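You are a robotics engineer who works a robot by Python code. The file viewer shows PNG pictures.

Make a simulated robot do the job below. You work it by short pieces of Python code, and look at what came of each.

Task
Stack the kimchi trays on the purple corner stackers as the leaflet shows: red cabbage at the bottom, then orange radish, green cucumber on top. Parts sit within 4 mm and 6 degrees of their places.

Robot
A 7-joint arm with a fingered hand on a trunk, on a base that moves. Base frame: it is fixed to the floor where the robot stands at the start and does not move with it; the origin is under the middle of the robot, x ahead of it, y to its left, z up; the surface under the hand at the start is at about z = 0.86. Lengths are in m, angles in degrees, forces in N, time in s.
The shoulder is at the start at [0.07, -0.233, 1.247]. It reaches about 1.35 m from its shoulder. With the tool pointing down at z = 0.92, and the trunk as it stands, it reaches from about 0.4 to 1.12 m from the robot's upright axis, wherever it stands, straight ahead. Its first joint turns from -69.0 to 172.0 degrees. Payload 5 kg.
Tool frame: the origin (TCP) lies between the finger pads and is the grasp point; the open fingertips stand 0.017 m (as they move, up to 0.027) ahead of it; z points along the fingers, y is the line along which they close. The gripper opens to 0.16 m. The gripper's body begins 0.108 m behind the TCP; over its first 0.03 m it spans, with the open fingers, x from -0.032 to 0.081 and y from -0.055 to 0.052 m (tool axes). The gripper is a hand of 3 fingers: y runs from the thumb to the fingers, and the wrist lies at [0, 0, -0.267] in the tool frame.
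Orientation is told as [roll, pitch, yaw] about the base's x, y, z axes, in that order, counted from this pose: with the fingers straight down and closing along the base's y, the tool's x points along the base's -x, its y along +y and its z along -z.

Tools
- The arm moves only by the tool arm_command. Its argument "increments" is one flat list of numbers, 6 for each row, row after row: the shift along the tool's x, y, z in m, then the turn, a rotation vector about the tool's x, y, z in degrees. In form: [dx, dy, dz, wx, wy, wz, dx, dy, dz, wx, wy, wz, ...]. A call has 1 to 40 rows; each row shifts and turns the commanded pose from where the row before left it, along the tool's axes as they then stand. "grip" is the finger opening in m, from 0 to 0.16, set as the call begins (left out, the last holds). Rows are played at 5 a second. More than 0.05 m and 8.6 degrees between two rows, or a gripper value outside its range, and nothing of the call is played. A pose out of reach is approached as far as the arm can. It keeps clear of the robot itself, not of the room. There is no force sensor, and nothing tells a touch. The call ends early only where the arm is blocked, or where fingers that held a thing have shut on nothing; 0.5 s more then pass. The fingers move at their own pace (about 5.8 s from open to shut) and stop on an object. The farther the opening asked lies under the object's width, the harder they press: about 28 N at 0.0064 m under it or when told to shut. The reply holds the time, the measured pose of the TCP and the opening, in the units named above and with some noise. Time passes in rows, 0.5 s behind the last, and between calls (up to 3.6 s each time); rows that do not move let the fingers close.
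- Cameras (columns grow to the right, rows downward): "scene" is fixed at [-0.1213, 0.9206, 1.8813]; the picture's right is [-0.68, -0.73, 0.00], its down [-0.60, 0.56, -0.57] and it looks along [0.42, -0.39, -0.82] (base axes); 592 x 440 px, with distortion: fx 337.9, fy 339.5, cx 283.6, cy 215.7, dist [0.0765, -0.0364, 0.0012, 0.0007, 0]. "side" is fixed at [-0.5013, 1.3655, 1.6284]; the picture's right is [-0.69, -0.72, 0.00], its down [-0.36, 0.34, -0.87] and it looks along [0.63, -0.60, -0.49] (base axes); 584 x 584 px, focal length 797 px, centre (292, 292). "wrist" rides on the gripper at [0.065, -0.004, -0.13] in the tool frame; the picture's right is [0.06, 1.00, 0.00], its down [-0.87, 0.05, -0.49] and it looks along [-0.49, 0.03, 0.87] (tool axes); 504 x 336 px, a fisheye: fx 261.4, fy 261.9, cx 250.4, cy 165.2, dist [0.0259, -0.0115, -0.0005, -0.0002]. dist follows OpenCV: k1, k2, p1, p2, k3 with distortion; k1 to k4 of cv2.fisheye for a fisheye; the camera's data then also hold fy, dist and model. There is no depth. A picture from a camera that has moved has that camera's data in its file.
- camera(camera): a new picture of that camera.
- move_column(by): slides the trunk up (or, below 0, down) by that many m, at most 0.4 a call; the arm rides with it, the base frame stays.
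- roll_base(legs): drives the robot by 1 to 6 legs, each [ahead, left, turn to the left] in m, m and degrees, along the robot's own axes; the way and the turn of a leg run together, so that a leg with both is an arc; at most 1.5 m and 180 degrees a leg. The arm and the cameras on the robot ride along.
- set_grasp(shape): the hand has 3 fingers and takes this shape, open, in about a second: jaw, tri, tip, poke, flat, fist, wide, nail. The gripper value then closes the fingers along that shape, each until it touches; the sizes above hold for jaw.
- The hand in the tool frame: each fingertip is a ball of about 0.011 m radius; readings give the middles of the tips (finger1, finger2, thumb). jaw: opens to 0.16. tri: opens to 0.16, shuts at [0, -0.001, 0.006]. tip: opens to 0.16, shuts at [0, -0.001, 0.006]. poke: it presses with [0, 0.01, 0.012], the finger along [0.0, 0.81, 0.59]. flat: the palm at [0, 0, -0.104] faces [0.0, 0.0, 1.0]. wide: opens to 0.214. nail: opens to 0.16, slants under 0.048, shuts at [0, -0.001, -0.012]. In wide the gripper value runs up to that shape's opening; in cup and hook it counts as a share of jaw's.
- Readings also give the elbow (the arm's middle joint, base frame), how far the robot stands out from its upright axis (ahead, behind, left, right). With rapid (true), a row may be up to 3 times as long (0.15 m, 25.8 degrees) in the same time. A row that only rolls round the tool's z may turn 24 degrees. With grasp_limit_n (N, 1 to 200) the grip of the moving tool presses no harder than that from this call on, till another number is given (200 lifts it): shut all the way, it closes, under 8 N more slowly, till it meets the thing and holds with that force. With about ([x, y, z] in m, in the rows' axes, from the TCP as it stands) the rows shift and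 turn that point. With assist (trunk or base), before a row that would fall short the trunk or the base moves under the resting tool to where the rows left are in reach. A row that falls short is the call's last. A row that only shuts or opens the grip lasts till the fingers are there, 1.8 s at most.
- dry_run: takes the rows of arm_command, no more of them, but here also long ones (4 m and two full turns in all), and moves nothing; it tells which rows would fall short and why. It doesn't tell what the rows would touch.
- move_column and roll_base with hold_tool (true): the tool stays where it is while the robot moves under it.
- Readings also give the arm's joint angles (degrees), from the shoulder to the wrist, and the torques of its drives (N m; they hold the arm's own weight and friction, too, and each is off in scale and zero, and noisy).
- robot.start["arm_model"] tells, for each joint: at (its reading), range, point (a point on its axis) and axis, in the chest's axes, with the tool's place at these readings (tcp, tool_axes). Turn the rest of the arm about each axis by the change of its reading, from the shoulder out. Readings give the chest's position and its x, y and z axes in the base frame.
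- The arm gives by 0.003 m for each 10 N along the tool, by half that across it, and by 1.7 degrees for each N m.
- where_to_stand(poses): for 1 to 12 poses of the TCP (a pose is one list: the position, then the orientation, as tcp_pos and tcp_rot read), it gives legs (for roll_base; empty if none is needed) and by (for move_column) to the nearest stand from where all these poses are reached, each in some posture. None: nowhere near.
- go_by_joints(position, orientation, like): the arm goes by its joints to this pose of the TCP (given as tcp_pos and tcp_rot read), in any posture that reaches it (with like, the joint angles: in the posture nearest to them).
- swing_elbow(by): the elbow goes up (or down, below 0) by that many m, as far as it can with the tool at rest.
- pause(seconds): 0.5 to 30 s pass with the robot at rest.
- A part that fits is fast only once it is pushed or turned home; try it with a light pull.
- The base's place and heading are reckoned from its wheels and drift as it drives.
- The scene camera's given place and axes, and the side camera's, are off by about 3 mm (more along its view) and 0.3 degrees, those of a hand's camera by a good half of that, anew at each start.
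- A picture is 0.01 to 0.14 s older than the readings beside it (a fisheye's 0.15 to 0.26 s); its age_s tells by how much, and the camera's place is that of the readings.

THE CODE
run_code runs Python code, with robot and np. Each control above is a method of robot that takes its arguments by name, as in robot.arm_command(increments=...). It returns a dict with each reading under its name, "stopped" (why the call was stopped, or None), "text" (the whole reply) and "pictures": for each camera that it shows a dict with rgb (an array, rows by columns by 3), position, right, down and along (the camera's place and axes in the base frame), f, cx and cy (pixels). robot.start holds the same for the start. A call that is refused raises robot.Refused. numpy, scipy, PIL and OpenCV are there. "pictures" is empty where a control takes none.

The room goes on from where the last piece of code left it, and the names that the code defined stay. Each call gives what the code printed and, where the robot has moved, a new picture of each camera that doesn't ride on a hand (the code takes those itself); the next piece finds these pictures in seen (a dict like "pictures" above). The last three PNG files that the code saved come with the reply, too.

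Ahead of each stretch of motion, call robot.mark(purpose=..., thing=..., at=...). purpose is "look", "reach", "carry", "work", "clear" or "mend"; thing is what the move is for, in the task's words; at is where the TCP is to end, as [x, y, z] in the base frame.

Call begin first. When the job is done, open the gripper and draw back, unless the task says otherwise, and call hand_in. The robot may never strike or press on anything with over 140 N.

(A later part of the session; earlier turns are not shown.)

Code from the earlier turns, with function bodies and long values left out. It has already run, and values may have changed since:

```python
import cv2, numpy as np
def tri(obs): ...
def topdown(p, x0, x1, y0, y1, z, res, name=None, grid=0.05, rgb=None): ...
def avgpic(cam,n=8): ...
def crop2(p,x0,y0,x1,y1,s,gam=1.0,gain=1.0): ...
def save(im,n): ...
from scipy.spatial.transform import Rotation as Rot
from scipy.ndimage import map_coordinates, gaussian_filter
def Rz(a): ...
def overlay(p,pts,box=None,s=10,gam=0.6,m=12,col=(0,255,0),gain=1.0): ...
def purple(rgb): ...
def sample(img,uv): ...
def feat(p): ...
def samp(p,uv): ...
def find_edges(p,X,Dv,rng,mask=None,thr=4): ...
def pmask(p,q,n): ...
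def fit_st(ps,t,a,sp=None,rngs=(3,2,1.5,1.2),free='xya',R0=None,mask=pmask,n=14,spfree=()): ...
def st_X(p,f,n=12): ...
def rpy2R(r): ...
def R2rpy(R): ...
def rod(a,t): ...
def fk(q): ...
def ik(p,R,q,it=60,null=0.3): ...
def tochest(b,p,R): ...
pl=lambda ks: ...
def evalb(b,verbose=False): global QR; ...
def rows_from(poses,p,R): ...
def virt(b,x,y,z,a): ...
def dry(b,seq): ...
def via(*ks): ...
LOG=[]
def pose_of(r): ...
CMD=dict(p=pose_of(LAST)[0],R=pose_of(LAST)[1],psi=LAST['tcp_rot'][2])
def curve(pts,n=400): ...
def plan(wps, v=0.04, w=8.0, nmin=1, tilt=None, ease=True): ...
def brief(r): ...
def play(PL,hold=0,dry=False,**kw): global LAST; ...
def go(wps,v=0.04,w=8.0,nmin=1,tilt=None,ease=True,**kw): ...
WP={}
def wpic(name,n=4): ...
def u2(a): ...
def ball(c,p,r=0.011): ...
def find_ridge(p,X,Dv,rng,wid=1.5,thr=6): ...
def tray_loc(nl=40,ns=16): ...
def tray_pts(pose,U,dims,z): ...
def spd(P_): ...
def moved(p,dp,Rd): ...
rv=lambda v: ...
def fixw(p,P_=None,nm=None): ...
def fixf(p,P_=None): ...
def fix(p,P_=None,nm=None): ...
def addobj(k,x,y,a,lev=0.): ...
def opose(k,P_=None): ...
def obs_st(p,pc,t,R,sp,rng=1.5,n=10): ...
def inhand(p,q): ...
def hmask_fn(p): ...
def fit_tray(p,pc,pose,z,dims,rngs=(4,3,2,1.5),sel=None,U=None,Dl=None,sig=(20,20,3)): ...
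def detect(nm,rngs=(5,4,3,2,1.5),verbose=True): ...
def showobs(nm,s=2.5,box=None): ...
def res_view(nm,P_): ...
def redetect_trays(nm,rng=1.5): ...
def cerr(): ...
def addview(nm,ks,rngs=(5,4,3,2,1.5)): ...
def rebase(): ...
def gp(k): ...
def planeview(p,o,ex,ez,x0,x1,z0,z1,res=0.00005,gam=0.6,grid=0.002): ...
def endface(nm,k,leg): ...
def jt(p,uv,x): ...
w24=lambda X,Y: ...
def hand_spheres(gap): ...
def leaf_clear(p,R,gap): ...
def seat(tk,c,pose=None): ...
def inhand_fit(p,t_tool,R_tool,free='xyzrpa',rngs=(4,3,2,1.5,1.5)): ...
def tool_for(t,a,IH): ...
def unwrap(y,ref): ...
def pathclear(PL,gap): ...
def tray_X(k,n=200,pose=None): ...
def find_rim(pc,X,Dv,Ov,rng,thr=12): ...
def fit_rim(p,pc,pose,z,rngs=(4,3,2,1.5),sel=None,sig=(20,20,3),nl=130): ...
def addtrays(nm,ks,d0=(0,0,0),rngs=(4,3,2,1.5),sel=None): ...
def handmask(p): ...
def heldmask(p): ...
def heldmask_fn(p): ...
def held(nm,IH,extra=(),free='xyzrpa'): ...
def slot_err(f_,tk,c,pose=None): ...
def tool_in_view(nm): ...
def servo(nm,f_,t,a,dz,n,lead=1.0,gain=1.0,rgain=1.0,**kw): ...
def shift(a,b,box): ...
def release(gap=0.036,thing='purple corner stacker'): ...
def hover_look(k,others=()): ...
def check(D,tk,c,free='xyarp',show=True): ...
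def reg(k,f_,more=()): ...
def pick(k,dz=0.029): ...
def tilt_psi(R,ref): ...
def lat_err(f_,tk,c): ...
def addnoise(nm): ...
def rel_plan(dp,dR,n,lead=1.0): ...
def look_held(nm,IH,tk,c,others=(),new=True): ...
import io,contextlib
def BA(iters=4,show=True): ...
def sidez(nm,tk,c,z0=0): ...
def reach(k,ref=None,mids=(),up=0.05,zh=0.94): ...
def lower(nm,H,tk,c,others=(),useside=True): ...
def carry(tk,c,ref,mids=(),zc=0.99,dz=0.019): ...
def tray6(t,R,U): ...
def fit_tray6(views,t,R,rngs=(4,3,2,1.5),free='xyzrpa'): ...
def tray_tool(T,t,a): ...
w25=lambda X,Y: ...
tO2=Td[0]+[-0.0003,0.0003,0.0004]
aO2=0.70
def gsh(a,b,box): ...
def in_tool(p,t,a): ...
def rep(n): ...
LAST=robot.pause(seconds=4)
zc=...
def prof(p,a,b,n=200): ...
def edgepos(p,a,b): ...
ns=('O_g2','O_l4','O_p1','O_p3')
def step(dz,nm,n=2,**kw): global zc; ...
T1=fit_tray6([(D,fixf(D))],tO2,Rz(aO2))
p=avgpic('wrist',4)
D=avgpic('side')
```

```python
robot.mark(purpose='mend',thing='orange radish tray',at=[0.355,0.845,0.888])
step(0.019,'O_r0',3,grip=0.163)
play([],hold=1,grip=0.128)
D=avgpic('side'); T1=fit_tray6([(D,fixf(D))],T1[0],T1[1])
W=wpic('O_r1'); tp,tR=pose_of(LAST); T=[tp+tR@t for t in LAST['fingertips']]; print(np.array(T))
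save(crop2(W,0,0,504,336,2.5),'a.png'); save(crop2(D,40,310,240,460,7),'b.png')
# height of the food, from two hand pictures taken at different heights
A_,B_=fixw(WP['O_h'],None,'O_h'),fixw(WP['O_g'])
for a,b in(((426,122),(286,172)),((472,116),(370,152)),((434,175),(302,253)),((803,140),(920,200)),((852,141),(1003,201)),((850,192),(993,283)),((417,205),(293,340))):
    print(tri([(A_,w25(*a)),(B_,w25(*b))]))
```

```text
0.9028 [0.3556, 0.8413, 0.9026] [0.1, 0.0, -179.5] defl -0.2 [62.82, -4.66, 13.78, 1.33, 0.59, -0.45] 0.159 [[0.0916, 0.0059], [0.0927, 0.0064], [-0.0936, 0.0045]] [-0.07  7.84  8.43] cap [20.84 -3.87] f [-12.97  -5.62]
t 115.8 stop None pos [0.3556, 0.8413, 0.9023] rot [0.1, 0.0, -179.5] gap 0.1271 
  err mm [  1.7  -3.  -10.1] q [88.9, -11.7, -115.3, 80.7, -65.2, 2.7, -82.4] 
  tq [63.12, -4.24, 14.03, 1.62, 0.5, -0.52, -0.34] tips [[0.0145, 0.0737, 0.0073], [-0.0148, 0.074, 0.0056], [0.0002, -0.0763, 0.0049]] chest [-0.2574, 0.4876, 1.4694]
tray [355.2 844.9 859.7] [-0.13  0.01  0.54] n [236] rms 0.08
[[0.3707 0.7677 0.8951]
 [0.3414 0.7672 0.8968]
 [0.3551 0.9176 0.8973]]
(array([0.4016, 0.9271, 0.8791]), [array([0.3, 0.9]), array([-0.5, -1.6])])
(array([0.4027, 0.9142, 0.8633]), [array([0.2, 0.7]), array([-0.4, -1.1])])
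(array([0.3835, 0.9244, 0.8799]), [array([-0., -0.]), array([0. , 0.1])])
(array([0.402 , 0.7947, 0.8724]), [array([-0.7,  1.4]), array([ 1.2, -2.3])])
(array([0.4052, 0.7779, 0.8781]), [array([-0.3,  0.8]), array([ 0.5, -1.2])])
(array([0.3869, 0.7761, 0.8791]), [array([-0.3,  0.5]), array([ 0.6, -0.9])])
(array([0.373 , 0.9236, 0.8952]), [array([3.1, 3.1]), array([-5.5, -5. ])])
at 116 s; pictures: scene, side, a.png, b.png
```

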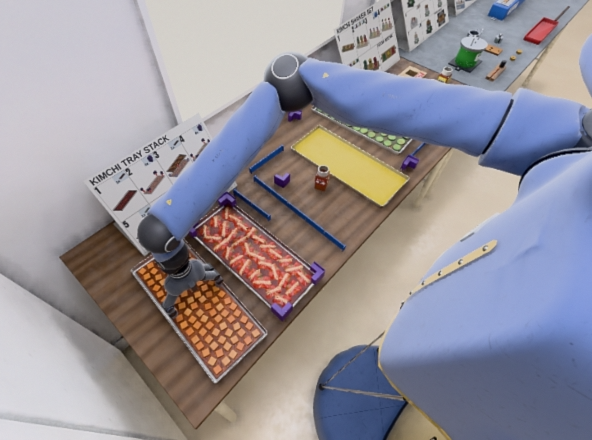

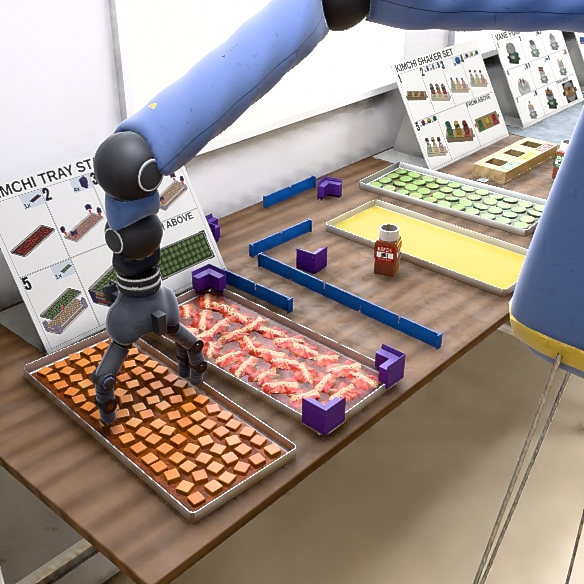

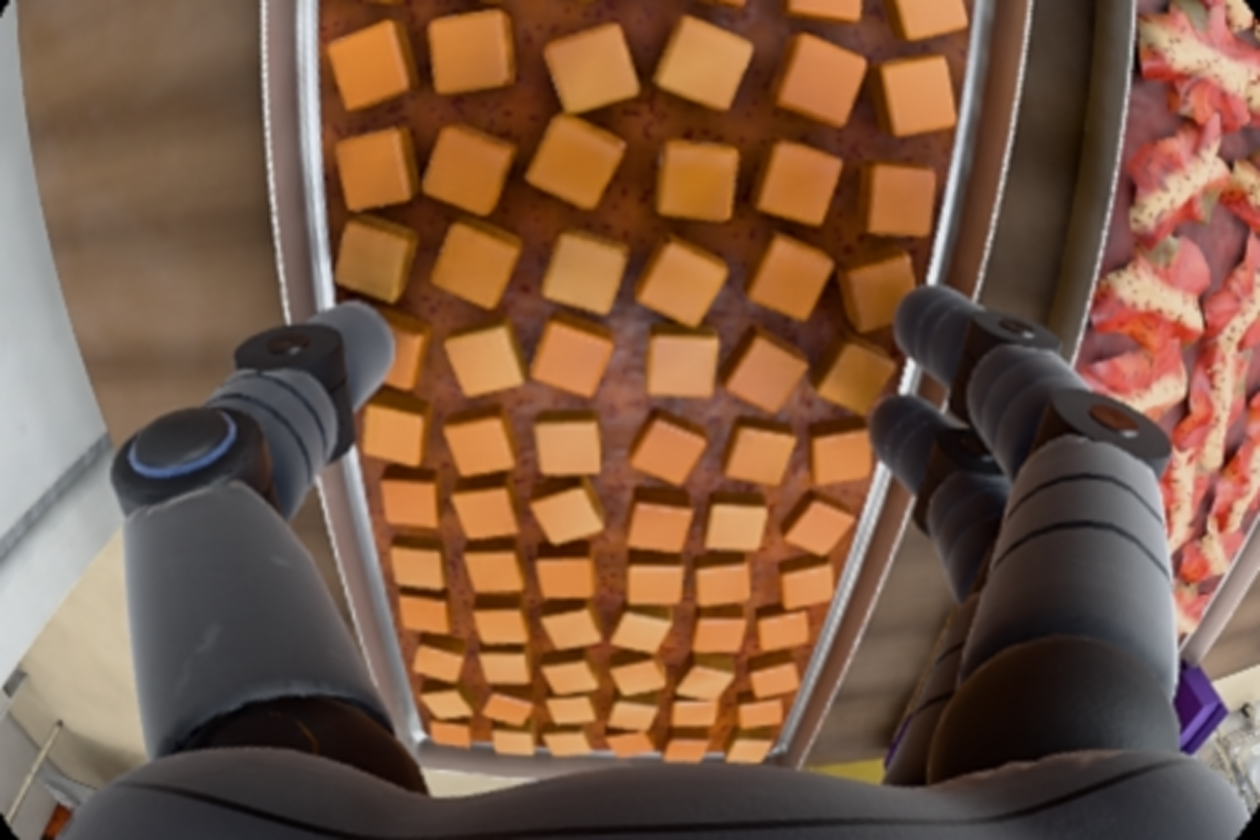

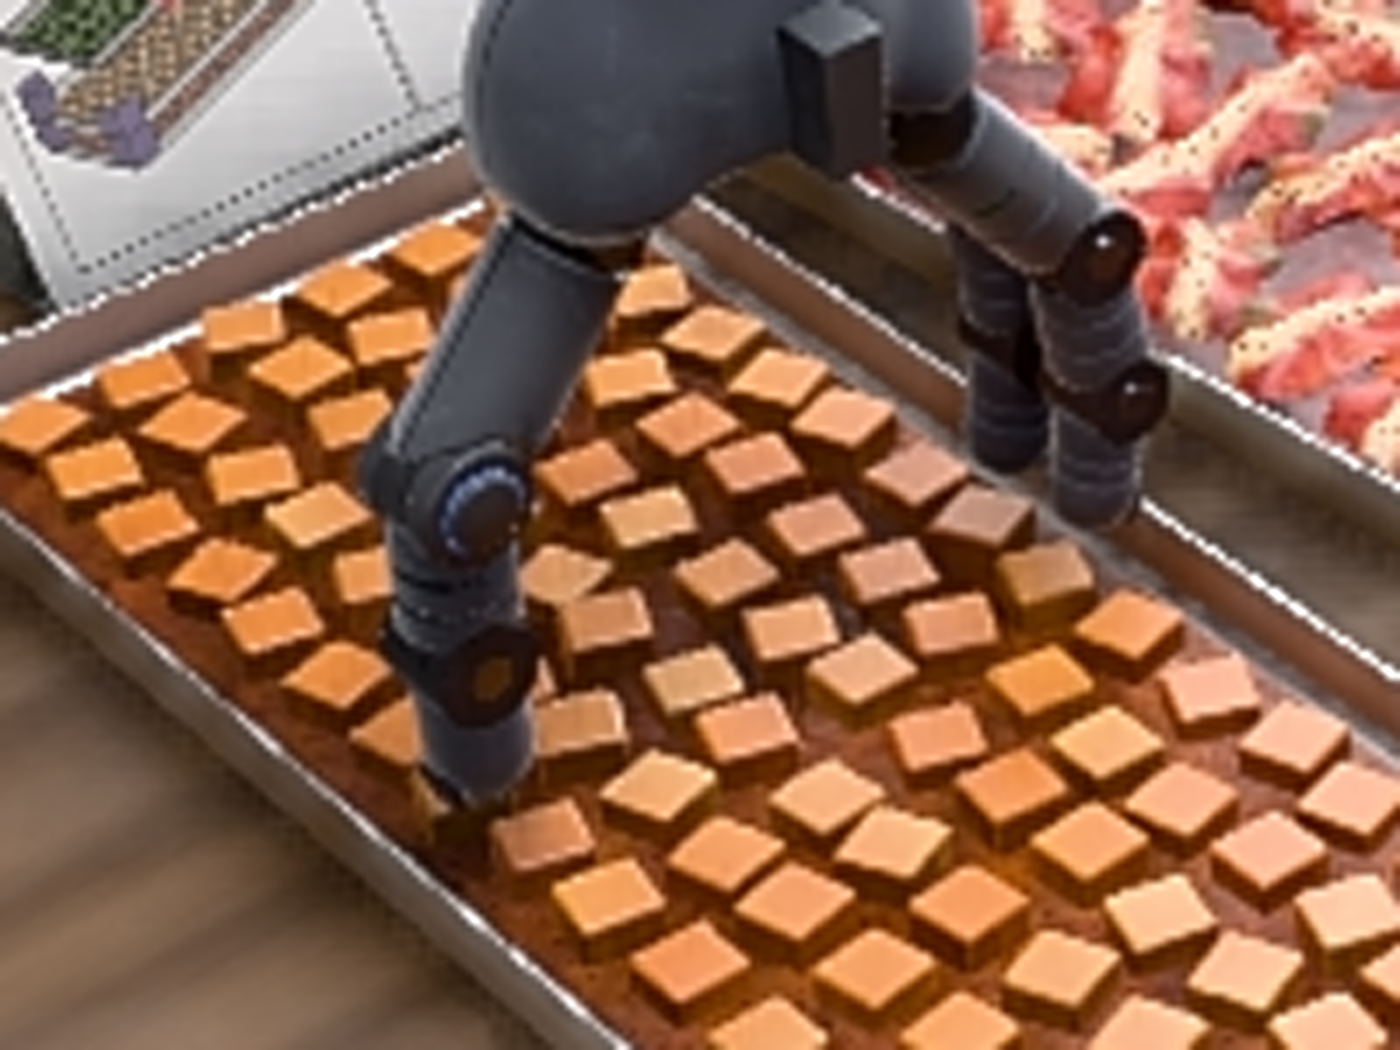

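```python
def ncc_height(A_,B_,x0,x1,y0,y1,zs):
    out=[]
    for z in zs:
        a=topdown(A_,x0,x1,y0,y1,z,0.0005,grid=0).astype(np.float32)[...,1]; b=topdown(B_,x0,x1,y0,y1,z,0.0005,grid=0).astype(np.float32)[...,1]
        a-=gaussian_filter(a,12); b-=gaussian_filter(b,12); out.append(cv2.matchTemplate(a,b[6:-6,6:-6],cv2.TM_CCOEFF_NORMED).max())
    return np.round(out,3)
zs=np.arange(0.864,0.884,0.002); print(zs); print(ncc_height(A_,B_,0.30,0.425,0.775,0.93,zs))
W=WP['O_r1']
for nm,L_ in(('O_r1',[(1017,328),(1108,416),(288,345),(180,440)]),('O_q2',[(1069,343),(1137,427),(230,346),(208,433)]),('O_d',[(1066,338),(1119,419),(216,349),(191,438)])):
    print(nm,WP[nm]['tips'][[0,2],1:].tolist())
    for xs in((0.026,0.027,0.013,0.016),(0.025,0.026,0.012,0.015)):
        J=np.array([jt(WP[nm],w25(*uv),x)[1:] for uv,x in zip(L_,xs)]); tp_=WP[nm]['tips'][[0,2],1:]
        print(np.round(J,4).tolist(),'len',np.linalg.norm(J[0]-tp_[0]).round(4),np.linalg.norm(J[0]-J[1]).round(4),np.linalg.norm(J[2]-tp_[1]).round(4),np.linalg.norm(J[2]-J[3]).round(4))
```

```text
[0.864 0.866 0.868 0.87  0.872 0.874 0.876 0.878 0.88  0.882 0.884]
[0.765 0.814 0.856 0.889 0.917 0.928 0.927 0.914 0.875 0.799 0.717]
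O_r1 [[0.0737, 0.0073], [-0.0763, 0.0049]]
[[0.0724, -0.0217], [0.0671, -0.0603], [-0.0744, -0.0231], [-0.0728, -0.0639]] len 0.029 0.039 0.0281 0.0408
[[0.0746, -0.0187], [0.0692, -0.0583], [-0.0757, -0.0209], [-0.0742, -0.0624]] len 0.026 0.04 0.0258 0.0415
O_q2 [[0.0872, 0.0055], [-0.0858, 0.0062]]
[[0.0854, -0.0258], [0.0736, -0.0627], [-0.086, -0.0247], [-0.0674, -0.0614]] len 0.0313 0.0388 0.0309 0.0412
[[0.0879, -0.023], [0.0758, -0.0608], [-0.0876, -0.0226], [-0.0686, -0.0599]] len 0.0285 0.0397 0.0289 0.0418
O_d [[0.0933, 0.0046], [-0.0941, 0.0025]]
[[0.0877, -0.0242], [0.0725, -0.0616], [-0.0899, -0.0256], [-0.0705, -0.0632]] len 0.0294 0.0403 0.0284 0.0422
[[0.0902, -0.0214], [0.0746, -0.0596], [-0.0915, -0.0235], [-0.0718, -0.0617]] len 0.0262 0.0413 0.0262 0.0429
at 116 s; pictures: none, as the robot has not moved
```

```python
def step(d,nm=None,n=2,**kw):
    global zc
    d=np.array([0,0,d]) if np.isscalar(d) else np.array(d,float); b=io.StringIO()
    with contextlib.redirect_stdout(b): play(rel_plan(d,np.eye(3),n),**kw)
    zc+=d[2]; z=LAST['tcp_pos'][2]
    print(round(zc,4),LAST['tcp_pos'],LAST['tcp_rot'],'defl',round((z-zc)*1e3,1),LAST['joint torques'][:6],LAST['finger_gap'],[t[1:] for t in LAST['fingertips']])
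    if nm: return wpic(nm,6)
step([0,0.0018,-0.010],n=3)
for i in range(4):
    if LAST['joint torques'][0]<60.5: break
    step(-0.003)
W=wpic('O_s'); D=avgpic('side'); tp,tR=pose_of(LAST); print(np.array([tp+tR@t for t in LAST['fingertips']]))
save(crop2(W,0,0,504,336,2.5),'a.png'); save(crop2(D,40,320,240,470,7),'b.png')
```

```text
0.8928 [0.3539, 0.8443, 0.8929] [0.1, -0.1, -179.5] defl 0.1 [63.03, -4.78, 13.54, 1.75, 0.46, -0.51] 0.1264 [[0.0751, 0.0071], [0.074, 0.0056], [-0.0763, 0.0049]]
0.8898 [0.3553, 0.8452, 0.8928] [0.3, 0.1, -179.5] defl 3.0 [58.29, -3.56, 12.1, 1.29, 0.6, -1.39] 0.1275 [[0.075, 0.0061], [0.075, 0.0062], [-0.0763, 0.0049]]
[[0.3704 0.7703 0.8871]
 [0.3411 0.77   0.887 ]
 [0.3548 0.9215 0.8875]]
at 117 s; pictures: scene, side, a.png, b.png
```

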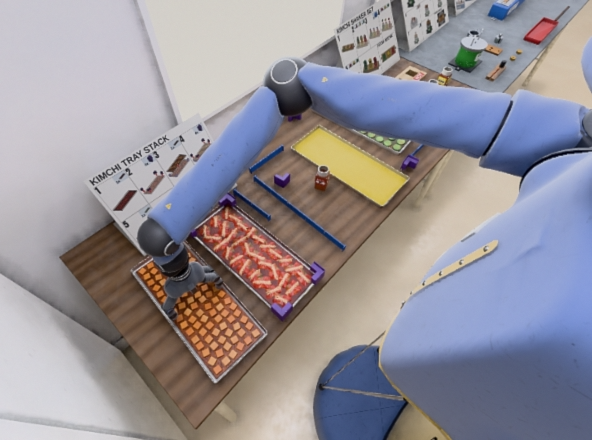

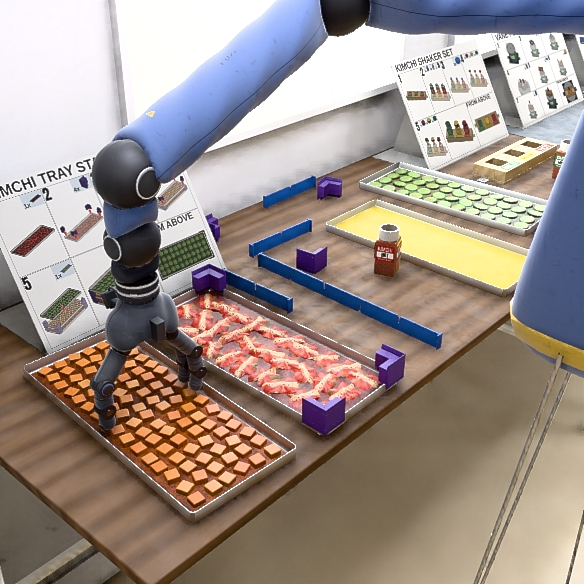

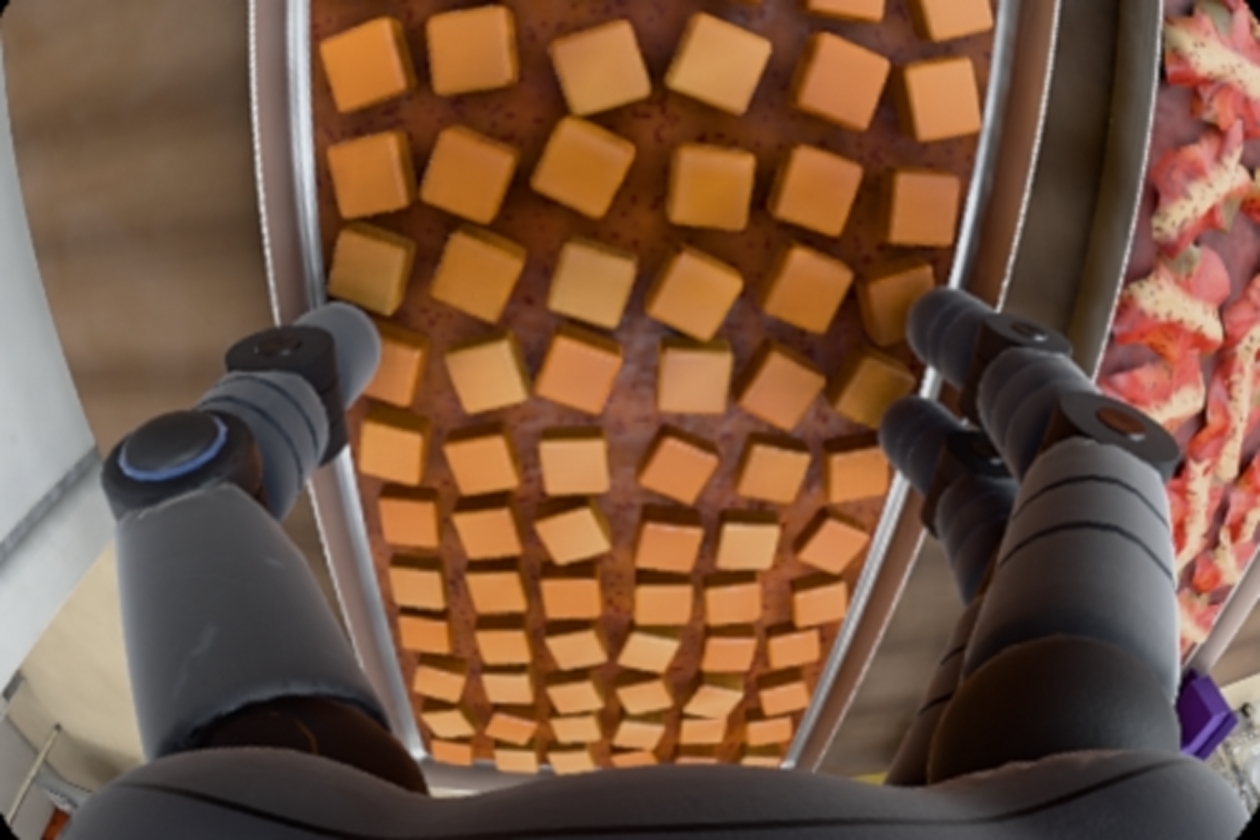

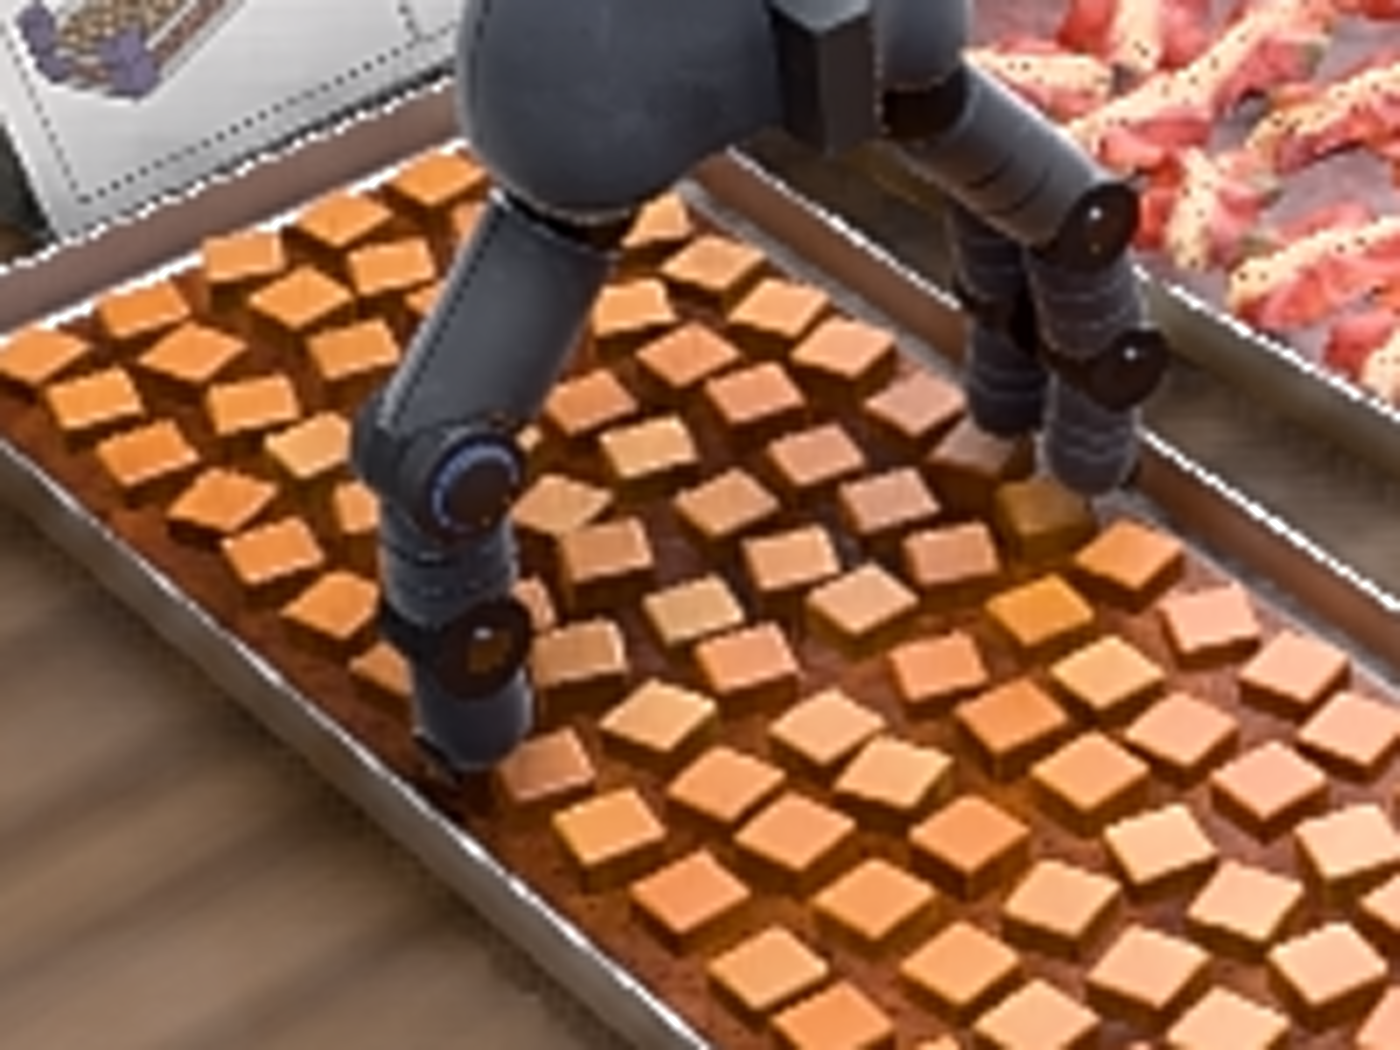

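```python
step(0.014,n=3)
play([],hold=1,grip=0.201); 
if LAST['finger_gap']<0.198: play([],hold=1,grip=0.201)
tO2=T1[0].copy(); aO2=0.56
rebase(); c=CMD['p']; dz=0.880-c[2]
play(rel_plan(np.array([tO2[0]-0.0007-c[0],tO2[1]-0.0003-c[1],dz]),rpy2R([0,0,aO2+180])@CMD['R'].T,4)); zc+=dz
W=wpic('O_h4'); print(gsh(WP['O_h2'],W,(180,80,320,190)),gsh(WP['O_h3'],W,(180,80,320,190)),in_tool(W,None,aO2))
save(crop2(W,0,0,504,336,2.5),'a.png')
```

```text
0.9038 [0.3536, 0.8461, 0.9034] [0.2, 0.0, -179.5] defl -0.4 [62.96, -4.06, 14.29, 1.41, 0.57, -0.46] 0.1279 [[0.0743, 0.0063], [0.0738, 0.0058], [-0.0763, 0.0049]]
t 119.5 stop None pos [0.3539, 0.8461, 0.9033] rot [0.2, 0.0, -179.5] gap 0.2016 
  err mm [-1.4  0.9 -3.5] q [88.9, -11.9, -115.2, 80.4, -65.3, 2.8, -82.5] 
  tq [63.08, -4.24, 14.06, 1.75, 0.56, -0.54, -0.33] tips [[0.0147, 0.1115, -0.0083], [-0.0152, 0.1109, -0.0078], [-0.0004, -0.1119, -0.0093]] chest [-0.2578, 0.4884, 1.4687]
t 120.9 stop None pos [0.3548, 0.8426, 0.88] rot [0.2, 0.0, -179.5] gap 0.1993 
  err mm [ 0.3 -2.   0. ] q [87.4, -12.1, -116.4, 79.2, -64.2, 1.9, -83.2] 
  tq [62.58, -4.69, 13.91, 2.1, 0.57, -0.55, -0.39] tips [[0.0147, 0.1115, -0.0083], [-0.0152, 0.1109, -0.0078], [-0.0004, -0.1119, -0.0093]] chest [-0.2578, 0.4884, 1.4687]
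[-3.58  1.04] [-4.12 -1.62] (array([-0.02,  2.07, 11.9 ]), array([-1.5 , -0.06,  0.02]))
at 121 s; pictures: scene, side, a.png
```

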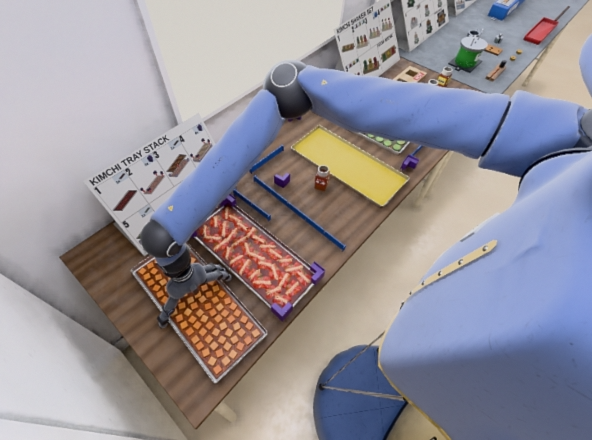

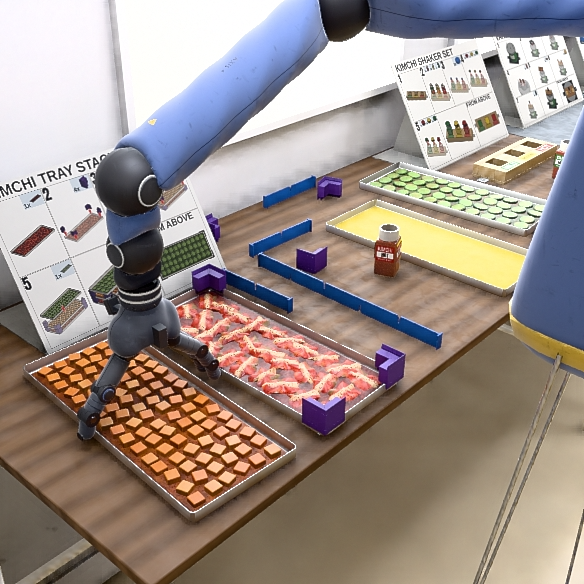

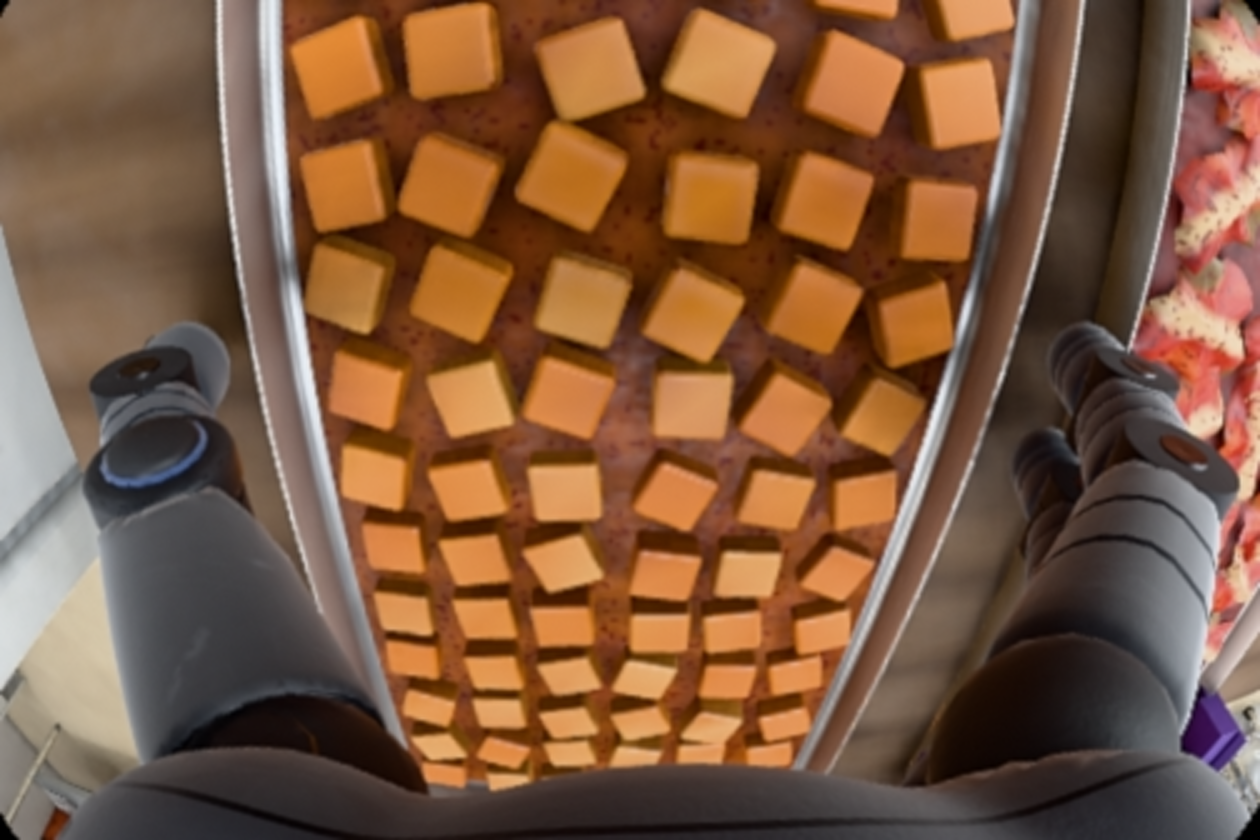

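```python
def clos(nm):
    p=WP[nm]; r=WP['O_g2']; th=gsh(r,p,(52,136,84,150)); f=gsh(r,p,(432,180,476,225)); fd=gsh(WP['O_g'],p,(200,100,300,190))
    print('   ',nm,'t',LAST['clock'],'thumb in %.2f fingers in %.2f total %.2f mm'%(th[0]*0.59,-f[0]*0.87,th[0]*0.59-f[0]*0.87),'food shift',fd)
step([0,0.001,-0.0102],'O_t0',n=4); clos('O_t0')
for lim in(8,14,20,26,34,60):
    step(0.0,'O_t%d'%lim,n=1,hold=5,grip=0.0,grasp_limit_n=lim); clos('O_t%d'%lim)
for i in range(2):
    LAST=robot.pause(seconds=3); wpic('O_tp%d'%i,6); print(LAST['tcp_pos'],LAST['finger_gap'],LAST['joint torques']); clos('O_tp%d'%i)
```

```text
0.8703 [0.3548, 0.845, 0.8704] [0.2, -0.1, -179.5] defl 0.1 [63.27, -5.46, 13.77, 1.92, 0.4, -0.59] 0.1993 [[0.1115, -0.0083], [0.1109, -0.0078], [-0.1119, -0.0093]]
    O_t0 t 121.9 thumb in -7.02 fingers in -4.72 total -11.74 mm food shift [-1.98 -4.03]
0.8703 [0.354, 0.8456, 0.8717] [-0.2, 0.0, -179.4] defl 1.4 [59.88, -4.6, 12.2, 2.7, -0.23, 0.03] 0.19 [[0.1059, -0.0026], [0.1045, -0.0031], [-0.1057, -0.0042]]
    O_t8 t 124.1 thumb in -0.02 fingers in -0.95 total -0.97 mm food shift [-0.4  -3.44]
0.8703 [0.354, 0.8457, 0.8716] [-0.1, 0.0, -179.4] defl 1.3 [59.99, -4.01, 12.31, 2.51, -0.25, 0.03] 0.1916 [[0.1041, -0.0033], [0.1048, -0.0032], [-0.1057, -0.0042]]
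    O_t14 t 125.4 thumb in -0.02 fingers in -0.29 total -0.31 mm food shift [-0.3  -3.39]
0.8703 [0.354, 0.8456, 0.8721] [-0.3, 0.0, -179.4] defl 1.8 [59.61, -4.3, 11.88, 2.76, -0.25, 0.03] 0.189 [[0.1041, -0.0033], [0.1048, -0.0032], [-0.1057, -0.0042]]
    O_t20 t 126.7 thumb in 0.63 fingers in -0.09 total 0.54 mm food shift [-0.37 -3.77]
0.8703 [0.354, 0.8457, 0.8722] [-0.2, 0.0, -179.4] defl 1.9 [59.19, -4.51, 11.55, 2.54, -0.35, -0.02] 0.1891 [[0.1036, -0.0015], [0.1048, -0.0032], [-0.1048, -0.0044]]
    O_t26 t 128.0 thumb in 0.55 fingers in 0.30 total 0.85 mm food shift [-0.13 -3.79]
0.8703 [0.354, 0.8458, 0.8721] [-0.1, 0.0, -179.4] defl 1.8 [59.81, -4.38, 11.87, 2.6, -0.36, -0.01] 0.1901 [[0.1036, -0.0015], [0.1048, -0.0032], [-0.1048, -0.0044]]
    O_t34 t 129.3 thumb in 0.35 fingers in 0.20 total 0.55 mm food shift [ 0.  -3.7]
0.8703 [0.354, 0.8458, 0.8721] [-0.1, 0.0, -179.4] defl 1.8 [59.29, -4.09, 11.79, 2.5, -0.34, -0.02] 0.1901 [[0.1036, -0.0015], [0.1048, -0.0032], [-0.1048, -0.0044]]
    O_t60 t 130.6 thumb in 0.35 fingers in 0.19 total 0.54 mm food shift [ 0.   -3.71]
[0.354, 0.8458, 0.8722] 0.1898 [59.19, -3.63, 11.95, 2.73, -0.23, -0.05, -0.34]
    O_tp0 t 133.6 thumb in 0.31 fingers in 0.75 total 1.06 mm food shift [-0.01 -3.75]
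[0.354, 0.8457, 0.8722] 0.1898 [59.19, -4.12, 11.85, 2.46, -0.24, -0.03, -0.35]
    O_tp1 t 136.6 thumb in 0.35 fingers in 0.76 total 1.11 mm food shift [-0.   -3.74]
at 137 s; pictures: scene, side
```

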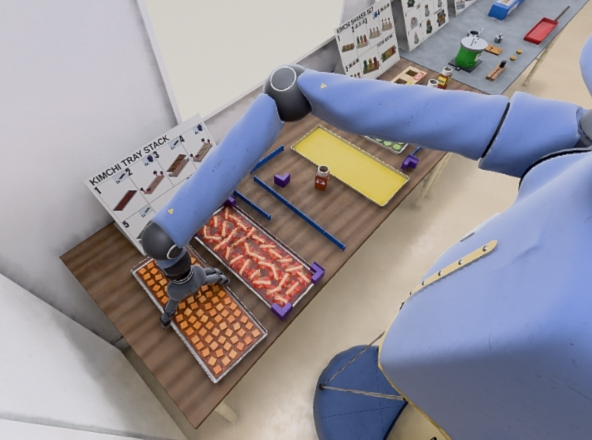

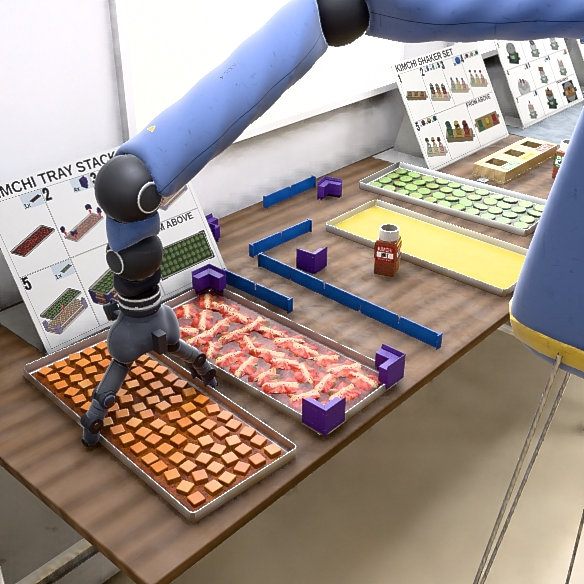

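```python
def sidetray(t0):
    D=avgpic('side',4); b=io.StringIO()
    with contextlib.redirect_stdout(b): T=fit_tray6([(D,fixf(D))],t0[0],t0[1],(4,3,2,1.5))
    print('    tray',np.round(T[0]*1e3,1),np.round(Rot.from_matrix(T[1]).as_euler('xyz',degrees=True),2),'hand-tray',np.round((np.array(LAST['tcp_pos'])-T[0])*1e3,1)); return T
step(0.0018,'O_u0',n=2,hold=4,grip=0.0,grasp_limit_n=16); clos('O_u0')
for i in range(1,5):
    step(0.002,'O_u%d'%i,n=2,hold=1); clos('O_u%d'%i); T1=sidetray(T1)
    if LAST['tcp_pos'][2]-T1[0][2]>0.0165: break
```

```text
0.8721 [0.3547, 0.8448, 0.8718] [-0.1, 0.0, -179.4] defl -0.3 [62.86, -3.33, 12.78, 1.72, 0.03, -0.89] 0.1894 [[0.1036, -0.0015], [0.1048, -0.0032], [-0.1063, -0.0041]]
    O_u0 t 138.2 thumb in 0.08 fingers in 0.59 total 0.67 mm food shift [-0.61 -3.78]
0.8741 [0.3547, 0.8448, 0.8721] [-0.1, -0.1, -179.4] defl -2.0 [66.89, -3.49, 14.15, 1.78, -0.04, -0.75] 0.1894 [[0.1036, -0.0015], [0.1048, -0.0032], [-0.1063, -0.0041]]
    O_u1 t 138.9 thumb in 0.27 fingers in 0.03 total 0.30 mm food shift [-0.64 -3.97]
    tray [355.2 844.8 859.7] [-0.1   0.02  0.54] hand-tray [-0.5 -0.  12.4]
0.8761 [0.3551, 0.8442, 0.8739] [-0.1, -0.1, -179.5] defl -2.2 [68.74, -5.59, 16.05, 1.85, 0.22, -0.45] 0.1885 [[0.1036, -0.0015], [0.1048, -0.0032], [-0.1048, -0.0032]]
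    O_u2 t 139.8 thumb in 0.69 fingers in 0.06 total 0.75 mm food shift [-0.25 -4.89]
    tray [355.5 843.9 859.6] [-0.11  0.02  0.55] hand-tray [-0.4  0.3 14.3]
0.8781 [0.355, 0.844, 0.8754] [-0.1, -0.1, -179.5] defl -2.7 [68.62, -5.26, 15.98, 2.32, 0.35, 0.0] 0.1883 [[0.1036, -0.0015], [0.1048, -0.0032], [-0.1048, -0.0032]]
    O_u3 t 140.5 thumb in 1.16 fingers in 0.03 total 1.20 mm food shift [ 0.44 -6.18]
    tray [355.6 843.9 859.6] [-0.12  0.02  0.55] hand-tray [-0.6  0.1 15.8]
0.8801 [0.354, 0.8448, 0.8775] [-0.1, -0.1, -179.5] defl -2.6 [67.67, -6.16, 16.05, 2.42, 0.48, 0.04] 0.1865 [[0.1028, -0.0021], [0.1039, -0.0028], [-0.1045, -0.0021]]
    O_u4 t 141.4 thumb in 1.62 fingers in 0.10 total 1.72 mm food shift [ 1.05 -8.17]
    tray [355.6 843.9 859.6] [-0.11  0.02  0.56] hand-tray [-1.6  0.9 17.9]
at 141 s; pictures: scene, side
```

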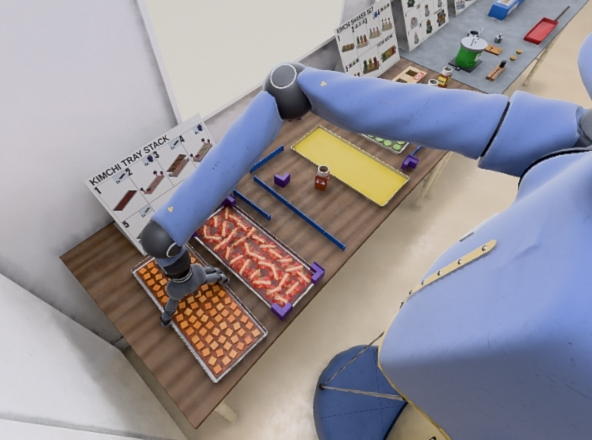

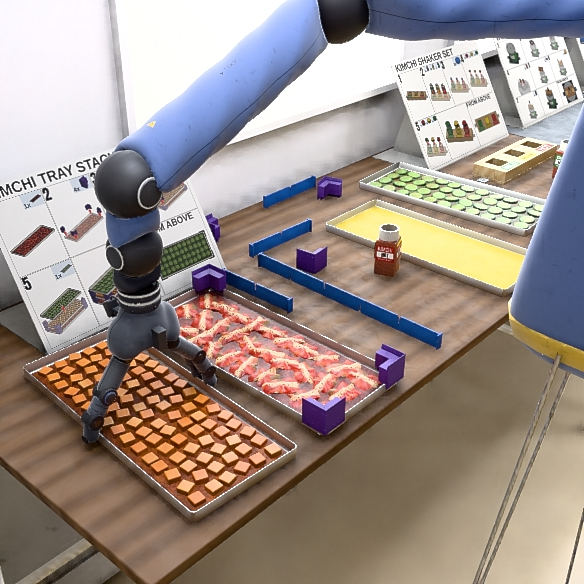

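```python
step(-0.004,n=2)
step(0.0,'O_v0',n=1,hold=8,grip=0.0,grasp_limit_n=200); clos('O_v0')
step(-0.010,'O_v1',n=3); clos('O_v1')
for i in range(2,9):
    step(-0.003,'O_v%d'%i,n=2); clos('O_v%d'%i)
    F=(63.2-LAST['joint torques'][0])/0.576; print('    push N',round(F))
    if LAST['tcp_pos'][2]<0.8712 or F>68: break
```

```text
0.8761 [0.354, 0.8447, 0.877] [-0.1, -0.1, -179.5] defl 0.9 [59.75, -5.72, 13.07, 2.28, 0.44, -0.29] 0.1865 [[0.1028, -0.0021], [0.1039, -0.0028], [-0.1045, -0.0021]]
0.8761 [0.354, 0.8446, 0.8772] [0.0, 0.0, -179.5] defl 1.1 [60.68, -5.24, 13.18, 2.12, 0.51, -0.37] 0.1866 [[0.1028, -0.0021], [0.1028, -0.0023], [-0.1045, -0.0021]]
    O_v0 t 143.9 thumb in 2.25 fingers in 1.05 total 3.30 mm food shift [ 0.37 -8.18]
0.8661 [0.3544, 0.8442, 0.8749] [-0.1, 0.1, -179.5] defl 8.8 [45.48, -3.01, 5.93, 2.51, -0.17, -0.66] 0.1871 [[0.1028, -0.0021], [0.1028, -0.0023], [-0.1045, -0.0021]]
    O_v1 t 144.7 thumb in 1.65 fingers in 0.97 total 2.63 mm food shift [ 0.49 -7.45]
0.8631 [0.3545, 0.8447, 0.8745] [-0.1, 0.1, -179.5] defl 11.4 [42.21, -1.89, 4.57, 1.03, 0.63, -2.01] 0.1875 [[0.103, -0.0029], [0.1044, -0.0026], [-0.1045, -0.0021]]
    O_v2 t 145.4 thumb in 1.64 fingers in 1.02 total 2.66 mm food shift [ 0.53 -7.17]
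    push N 36
0.8601 [0.3544, 0.8448, 0.8747] [-0.3, 0.1, -179.5] defl 14.6 [37.95, -2.26, 3.36, 1.73, 0.23, -1.65] 0.1876 [[0.103, -0.0029], [0.1044, -0.0026], [-0.1045, -0.0021]]
    O_v3 t 145.8 thumb in 2.01 fingers in 0.96 total 2.97 mm food shift [ 1.05 -6.72]
    push N 44
0.8571 [0.3557, 0.8459, 0.8722] [-0.4, 0.0, -179.6] defl 15.1 [36.18, -1.79, 2.48, 1.3, 0.44, -1.94] 0.1885 [[0.103, -0.0028], [0.103, -0.0028], [-0.1045, -0.0021]]
    O_v4 t 146.5 thumb in 1.59 fingers in 0.31 total 1.90 mm food shift [ 1.58 -4.55]
    push N 47
0.8541 [0.3555, 0.8447, 0.8714] [-0.5, 0.0, -179.5] defl 17.3 [34.97, -2.59, 1.72, 1.09, 0.4, -1.75] 0.1893 [[0.1048, -0.0035], [0.1041, -0.0026], [-0.105, -0.0032]]
    O_v5 t 147.1 thumb in 1.16 fingers in 0.11 total 1.27 mm food shift [ 1.5 -3.1]
    push N 49
0.8511 [0.3563, 0.8446, 0.8687] [-0.4, 0.0, -179.6] defl 17.6 [33.49, -3.39, 1.82, 1.6, 0.53, -1.39] 0.1898 [[0.1048, -0.0035], [0.1055, -0.0038], [-0.105, -0.0032]]
    O_v6 t 147.8 thumb in 0.91 fingers in -0.11 total 0.80 mm food shift [ 1.31 -0.83]
    push N 52
at 148 s; pictures: scene, side
```

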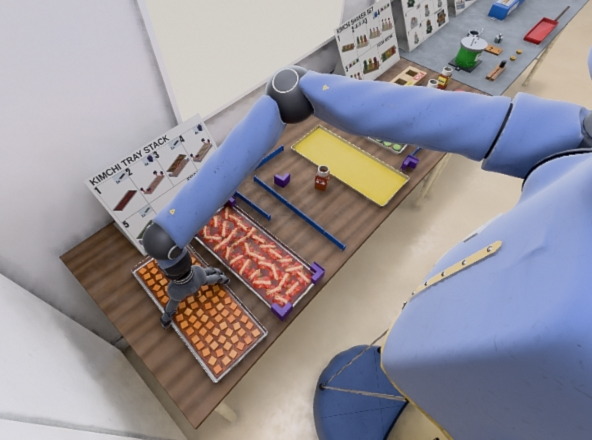

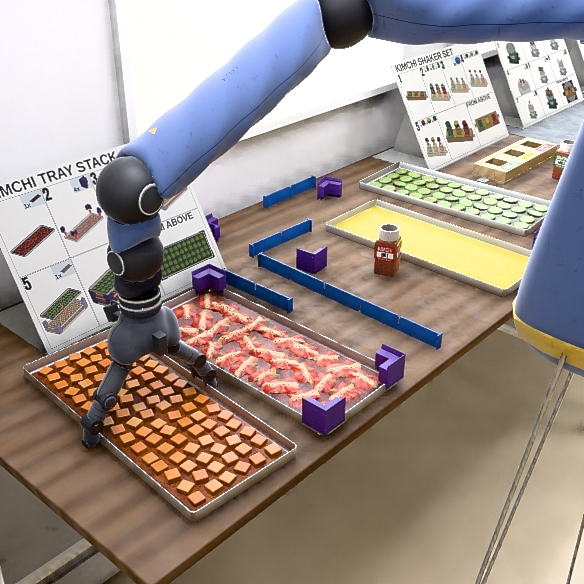

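```python
step(0.018,'O_w0',n=4); clos('O_w0')
step(0.013,'O_w1',n=6); clos('O_w1'); T1=sidetray((T1[0]+[0,0,0.007],T1[1]))
for i in range(2):
    LAST=robot.pause(seconds=4); wpic('O_wp%d'%i,6); print(LAST['tcp_pos'],LAST['finger_gap'],LAST['joint torques']); clos('O_wp%d'%i); T1=sidetray(T1)
```

```text
0.8691 [0.3549, 0.8439, 0.8714] [-0.1, -0.1, -179.5] defl 2.3 [60.09, -4.52, 12.75, 3.47, -0.28, 0.56] 0.1882 [[0.1048, -0.0035], [0.1051, -0.0033], [-0.105, -0.0032]]
    O_w0 t 148.8 thumb in 1.16 fingers in -0.10 total 1.05 mm food shift [ 1.44 -1.39]
0.8821 [0.355, 0.8442, 0.8825] [0.0, -0.2, -179.4] defl 0.4 [73.58, -5.64, 18.03, 1.46, 0.54, -0.44] 0.1864 [[0.1048, -0.0035], [0.1051, -0.0033], [-0.1041, -0.0022]]
    O_w1 t 150.6 thumb in 1.53 fingers in 0.56 total 2.09 mm food shift [ 1.57 -2.55]
    tray [355.7 842.4 869.7] [-0.61  0.32  0.66] hand-tray [-0.7  1.8 12.8]
[0.3552, 0.8464, 0.8943] 0.1572 [48.32, -1.4, 8.67, 1.08, 1.02, -0.2, -0.66]
Traceback (most recent call last):
  File "code63", line 5, in <module>
    LAST=robot.pause(seconds=4); wpic('O_wp%d'%i,6); print(LAST['tcp_pos'],LAST['finger_gap'],LAST['joint torques']); clos('O_wp%d'%i); T1=sidetray(T1)
                                                                                                                      ~~~~^^^^^^^^^^^^
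  File "code60", line 4, in clos
    print('   ',nm,'t',LAST['clock'],'thumb in %.2f fingers in %.2f total %.2f mm'%(th[0]*0.59,-f[0]*0.87,th[0]*0.59-f[0]*0.87),'food shift',fd)
                                                                                    ~~^^^
TypeError: 'NoneType' object is not subscriptable
at 155 s; pictures: scene, side
```

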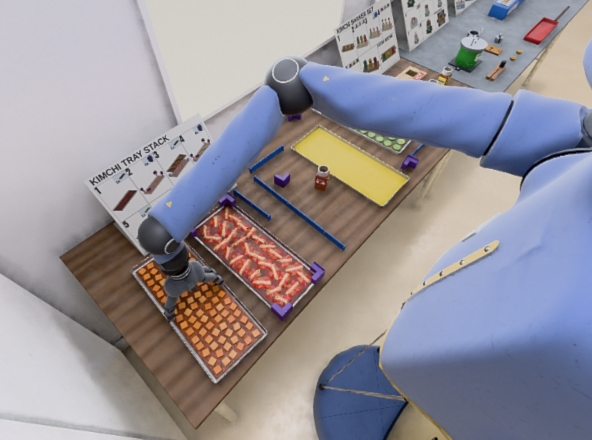

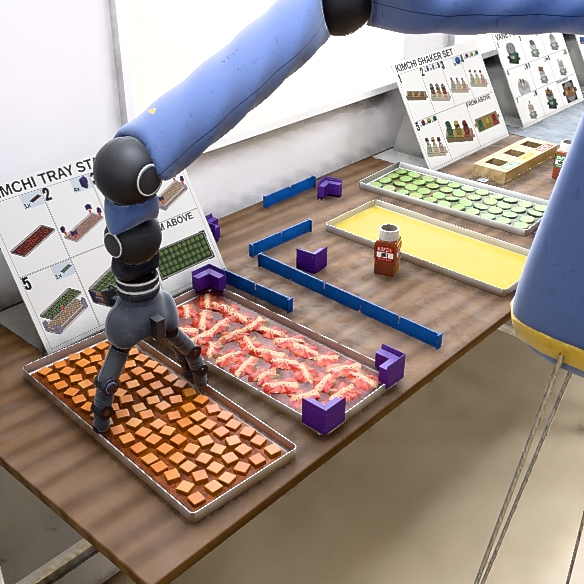

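```python
step(0.021,n=3,grip=0.165)
play([],hold=1,grip=0.201); zc=LAST['tcp_pos'][2]
T1=sidetray((np.array([0.355,0.845,0.8597]),Rz(0.55))); tO2=T1[0].copy(); aO2=Rot.from_matrix(T1[1]).as_euler('xyz',degrees=True)[2]
rebase(); c=CMD['p']; dz=0.881-c[2]
play(rel_plan(np.array([tO2[0]-0.0006-c[0],tO2[1]-c[1],dz]),rpy2R([0,0,aO2+180])@CMD['R'].T,4)); zc+=dz
c=np.array(LAST['tcp_pos']); step([0.7*(tO2[0]-0.0006-c[0]),0.6*(tO2[1]-c[1]),0.8708-c[2]],'O_x0',n=4); clos('O_x0')
save(crop2(WP['O_x0'],0,0,504,336,2.5),'a.png')
```

```text
0.9031 [0.3549, 0.8437, 0.9033] [0.0, -0.2, -179.4] defl 0.2 [62.6, -4.91, 14.11, 1.68, 0.54, -0.39] 0.1617 [[0.0926, 0.0056], [0.0922, 0.0046], [-0.0955, 0.004]]
t 156.7 stop None pos [0.3549, 0.8437, 0.903] rot [0.0, -0.2, -179.4] gap 0.2026 
  err mm [ -0.3  -2.7 -12.3] q [88.7, -11.7, -114.9, 80.5, -65.3, 2.5, -82.6] 
  tq [62.84, -4.54, 14.08, 1.77, 0.47, -0.62, -0.38] tips [[0.0155, 0.1111, -0.0081], [-0.0152, 0.1096, -0.008], [0.0003, -0.1125, -0.0089]] chest [-0.2584, 0.4871, 1.4689]
    tray [354.9 845.7 859.9] [-0.09  0.02  0.63] hand-tray [ 0.  -2.  43.1]
t 157.9 stop None pos [0.3531, 0.8458, 0.8791] rot [0.0, -0.2, -179.4] gap 0.2026 
  err mm [-1.2  0.1 -1.9] q [87.7, -12.4, -116.6, 79.1, -63.9, 2.3, -83.0] 
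  tq [63.66, -4.56, 14.19, 1.91, 0.56, -0.61, -0.31] tips [[0.0155, 0.1111, -0.0081], [-0.0153, 0.1109, -0.0086], [0.0003, -0.1125, -0.0089]] chest [-0.2584, 0.4872, 1.4685]
0.8727 [0.3541, 0.8451, 0.8744] [0.0, -0.2, -179.4] defl 1.7 [63.29, -5.16, 13.76, 1.83, 0.55, -0.65] 0.2026 [[0.1111, -0.0081], [0.1109, -0.0086], [-0.1125, -0.0089]]
    O_x0 t 158.8 thumb in -8.37 fingers in -6.35 total -14.72 mm food shift [ 0.87 -6.42]
at 159 s; pictures: scene, side, a.png
```

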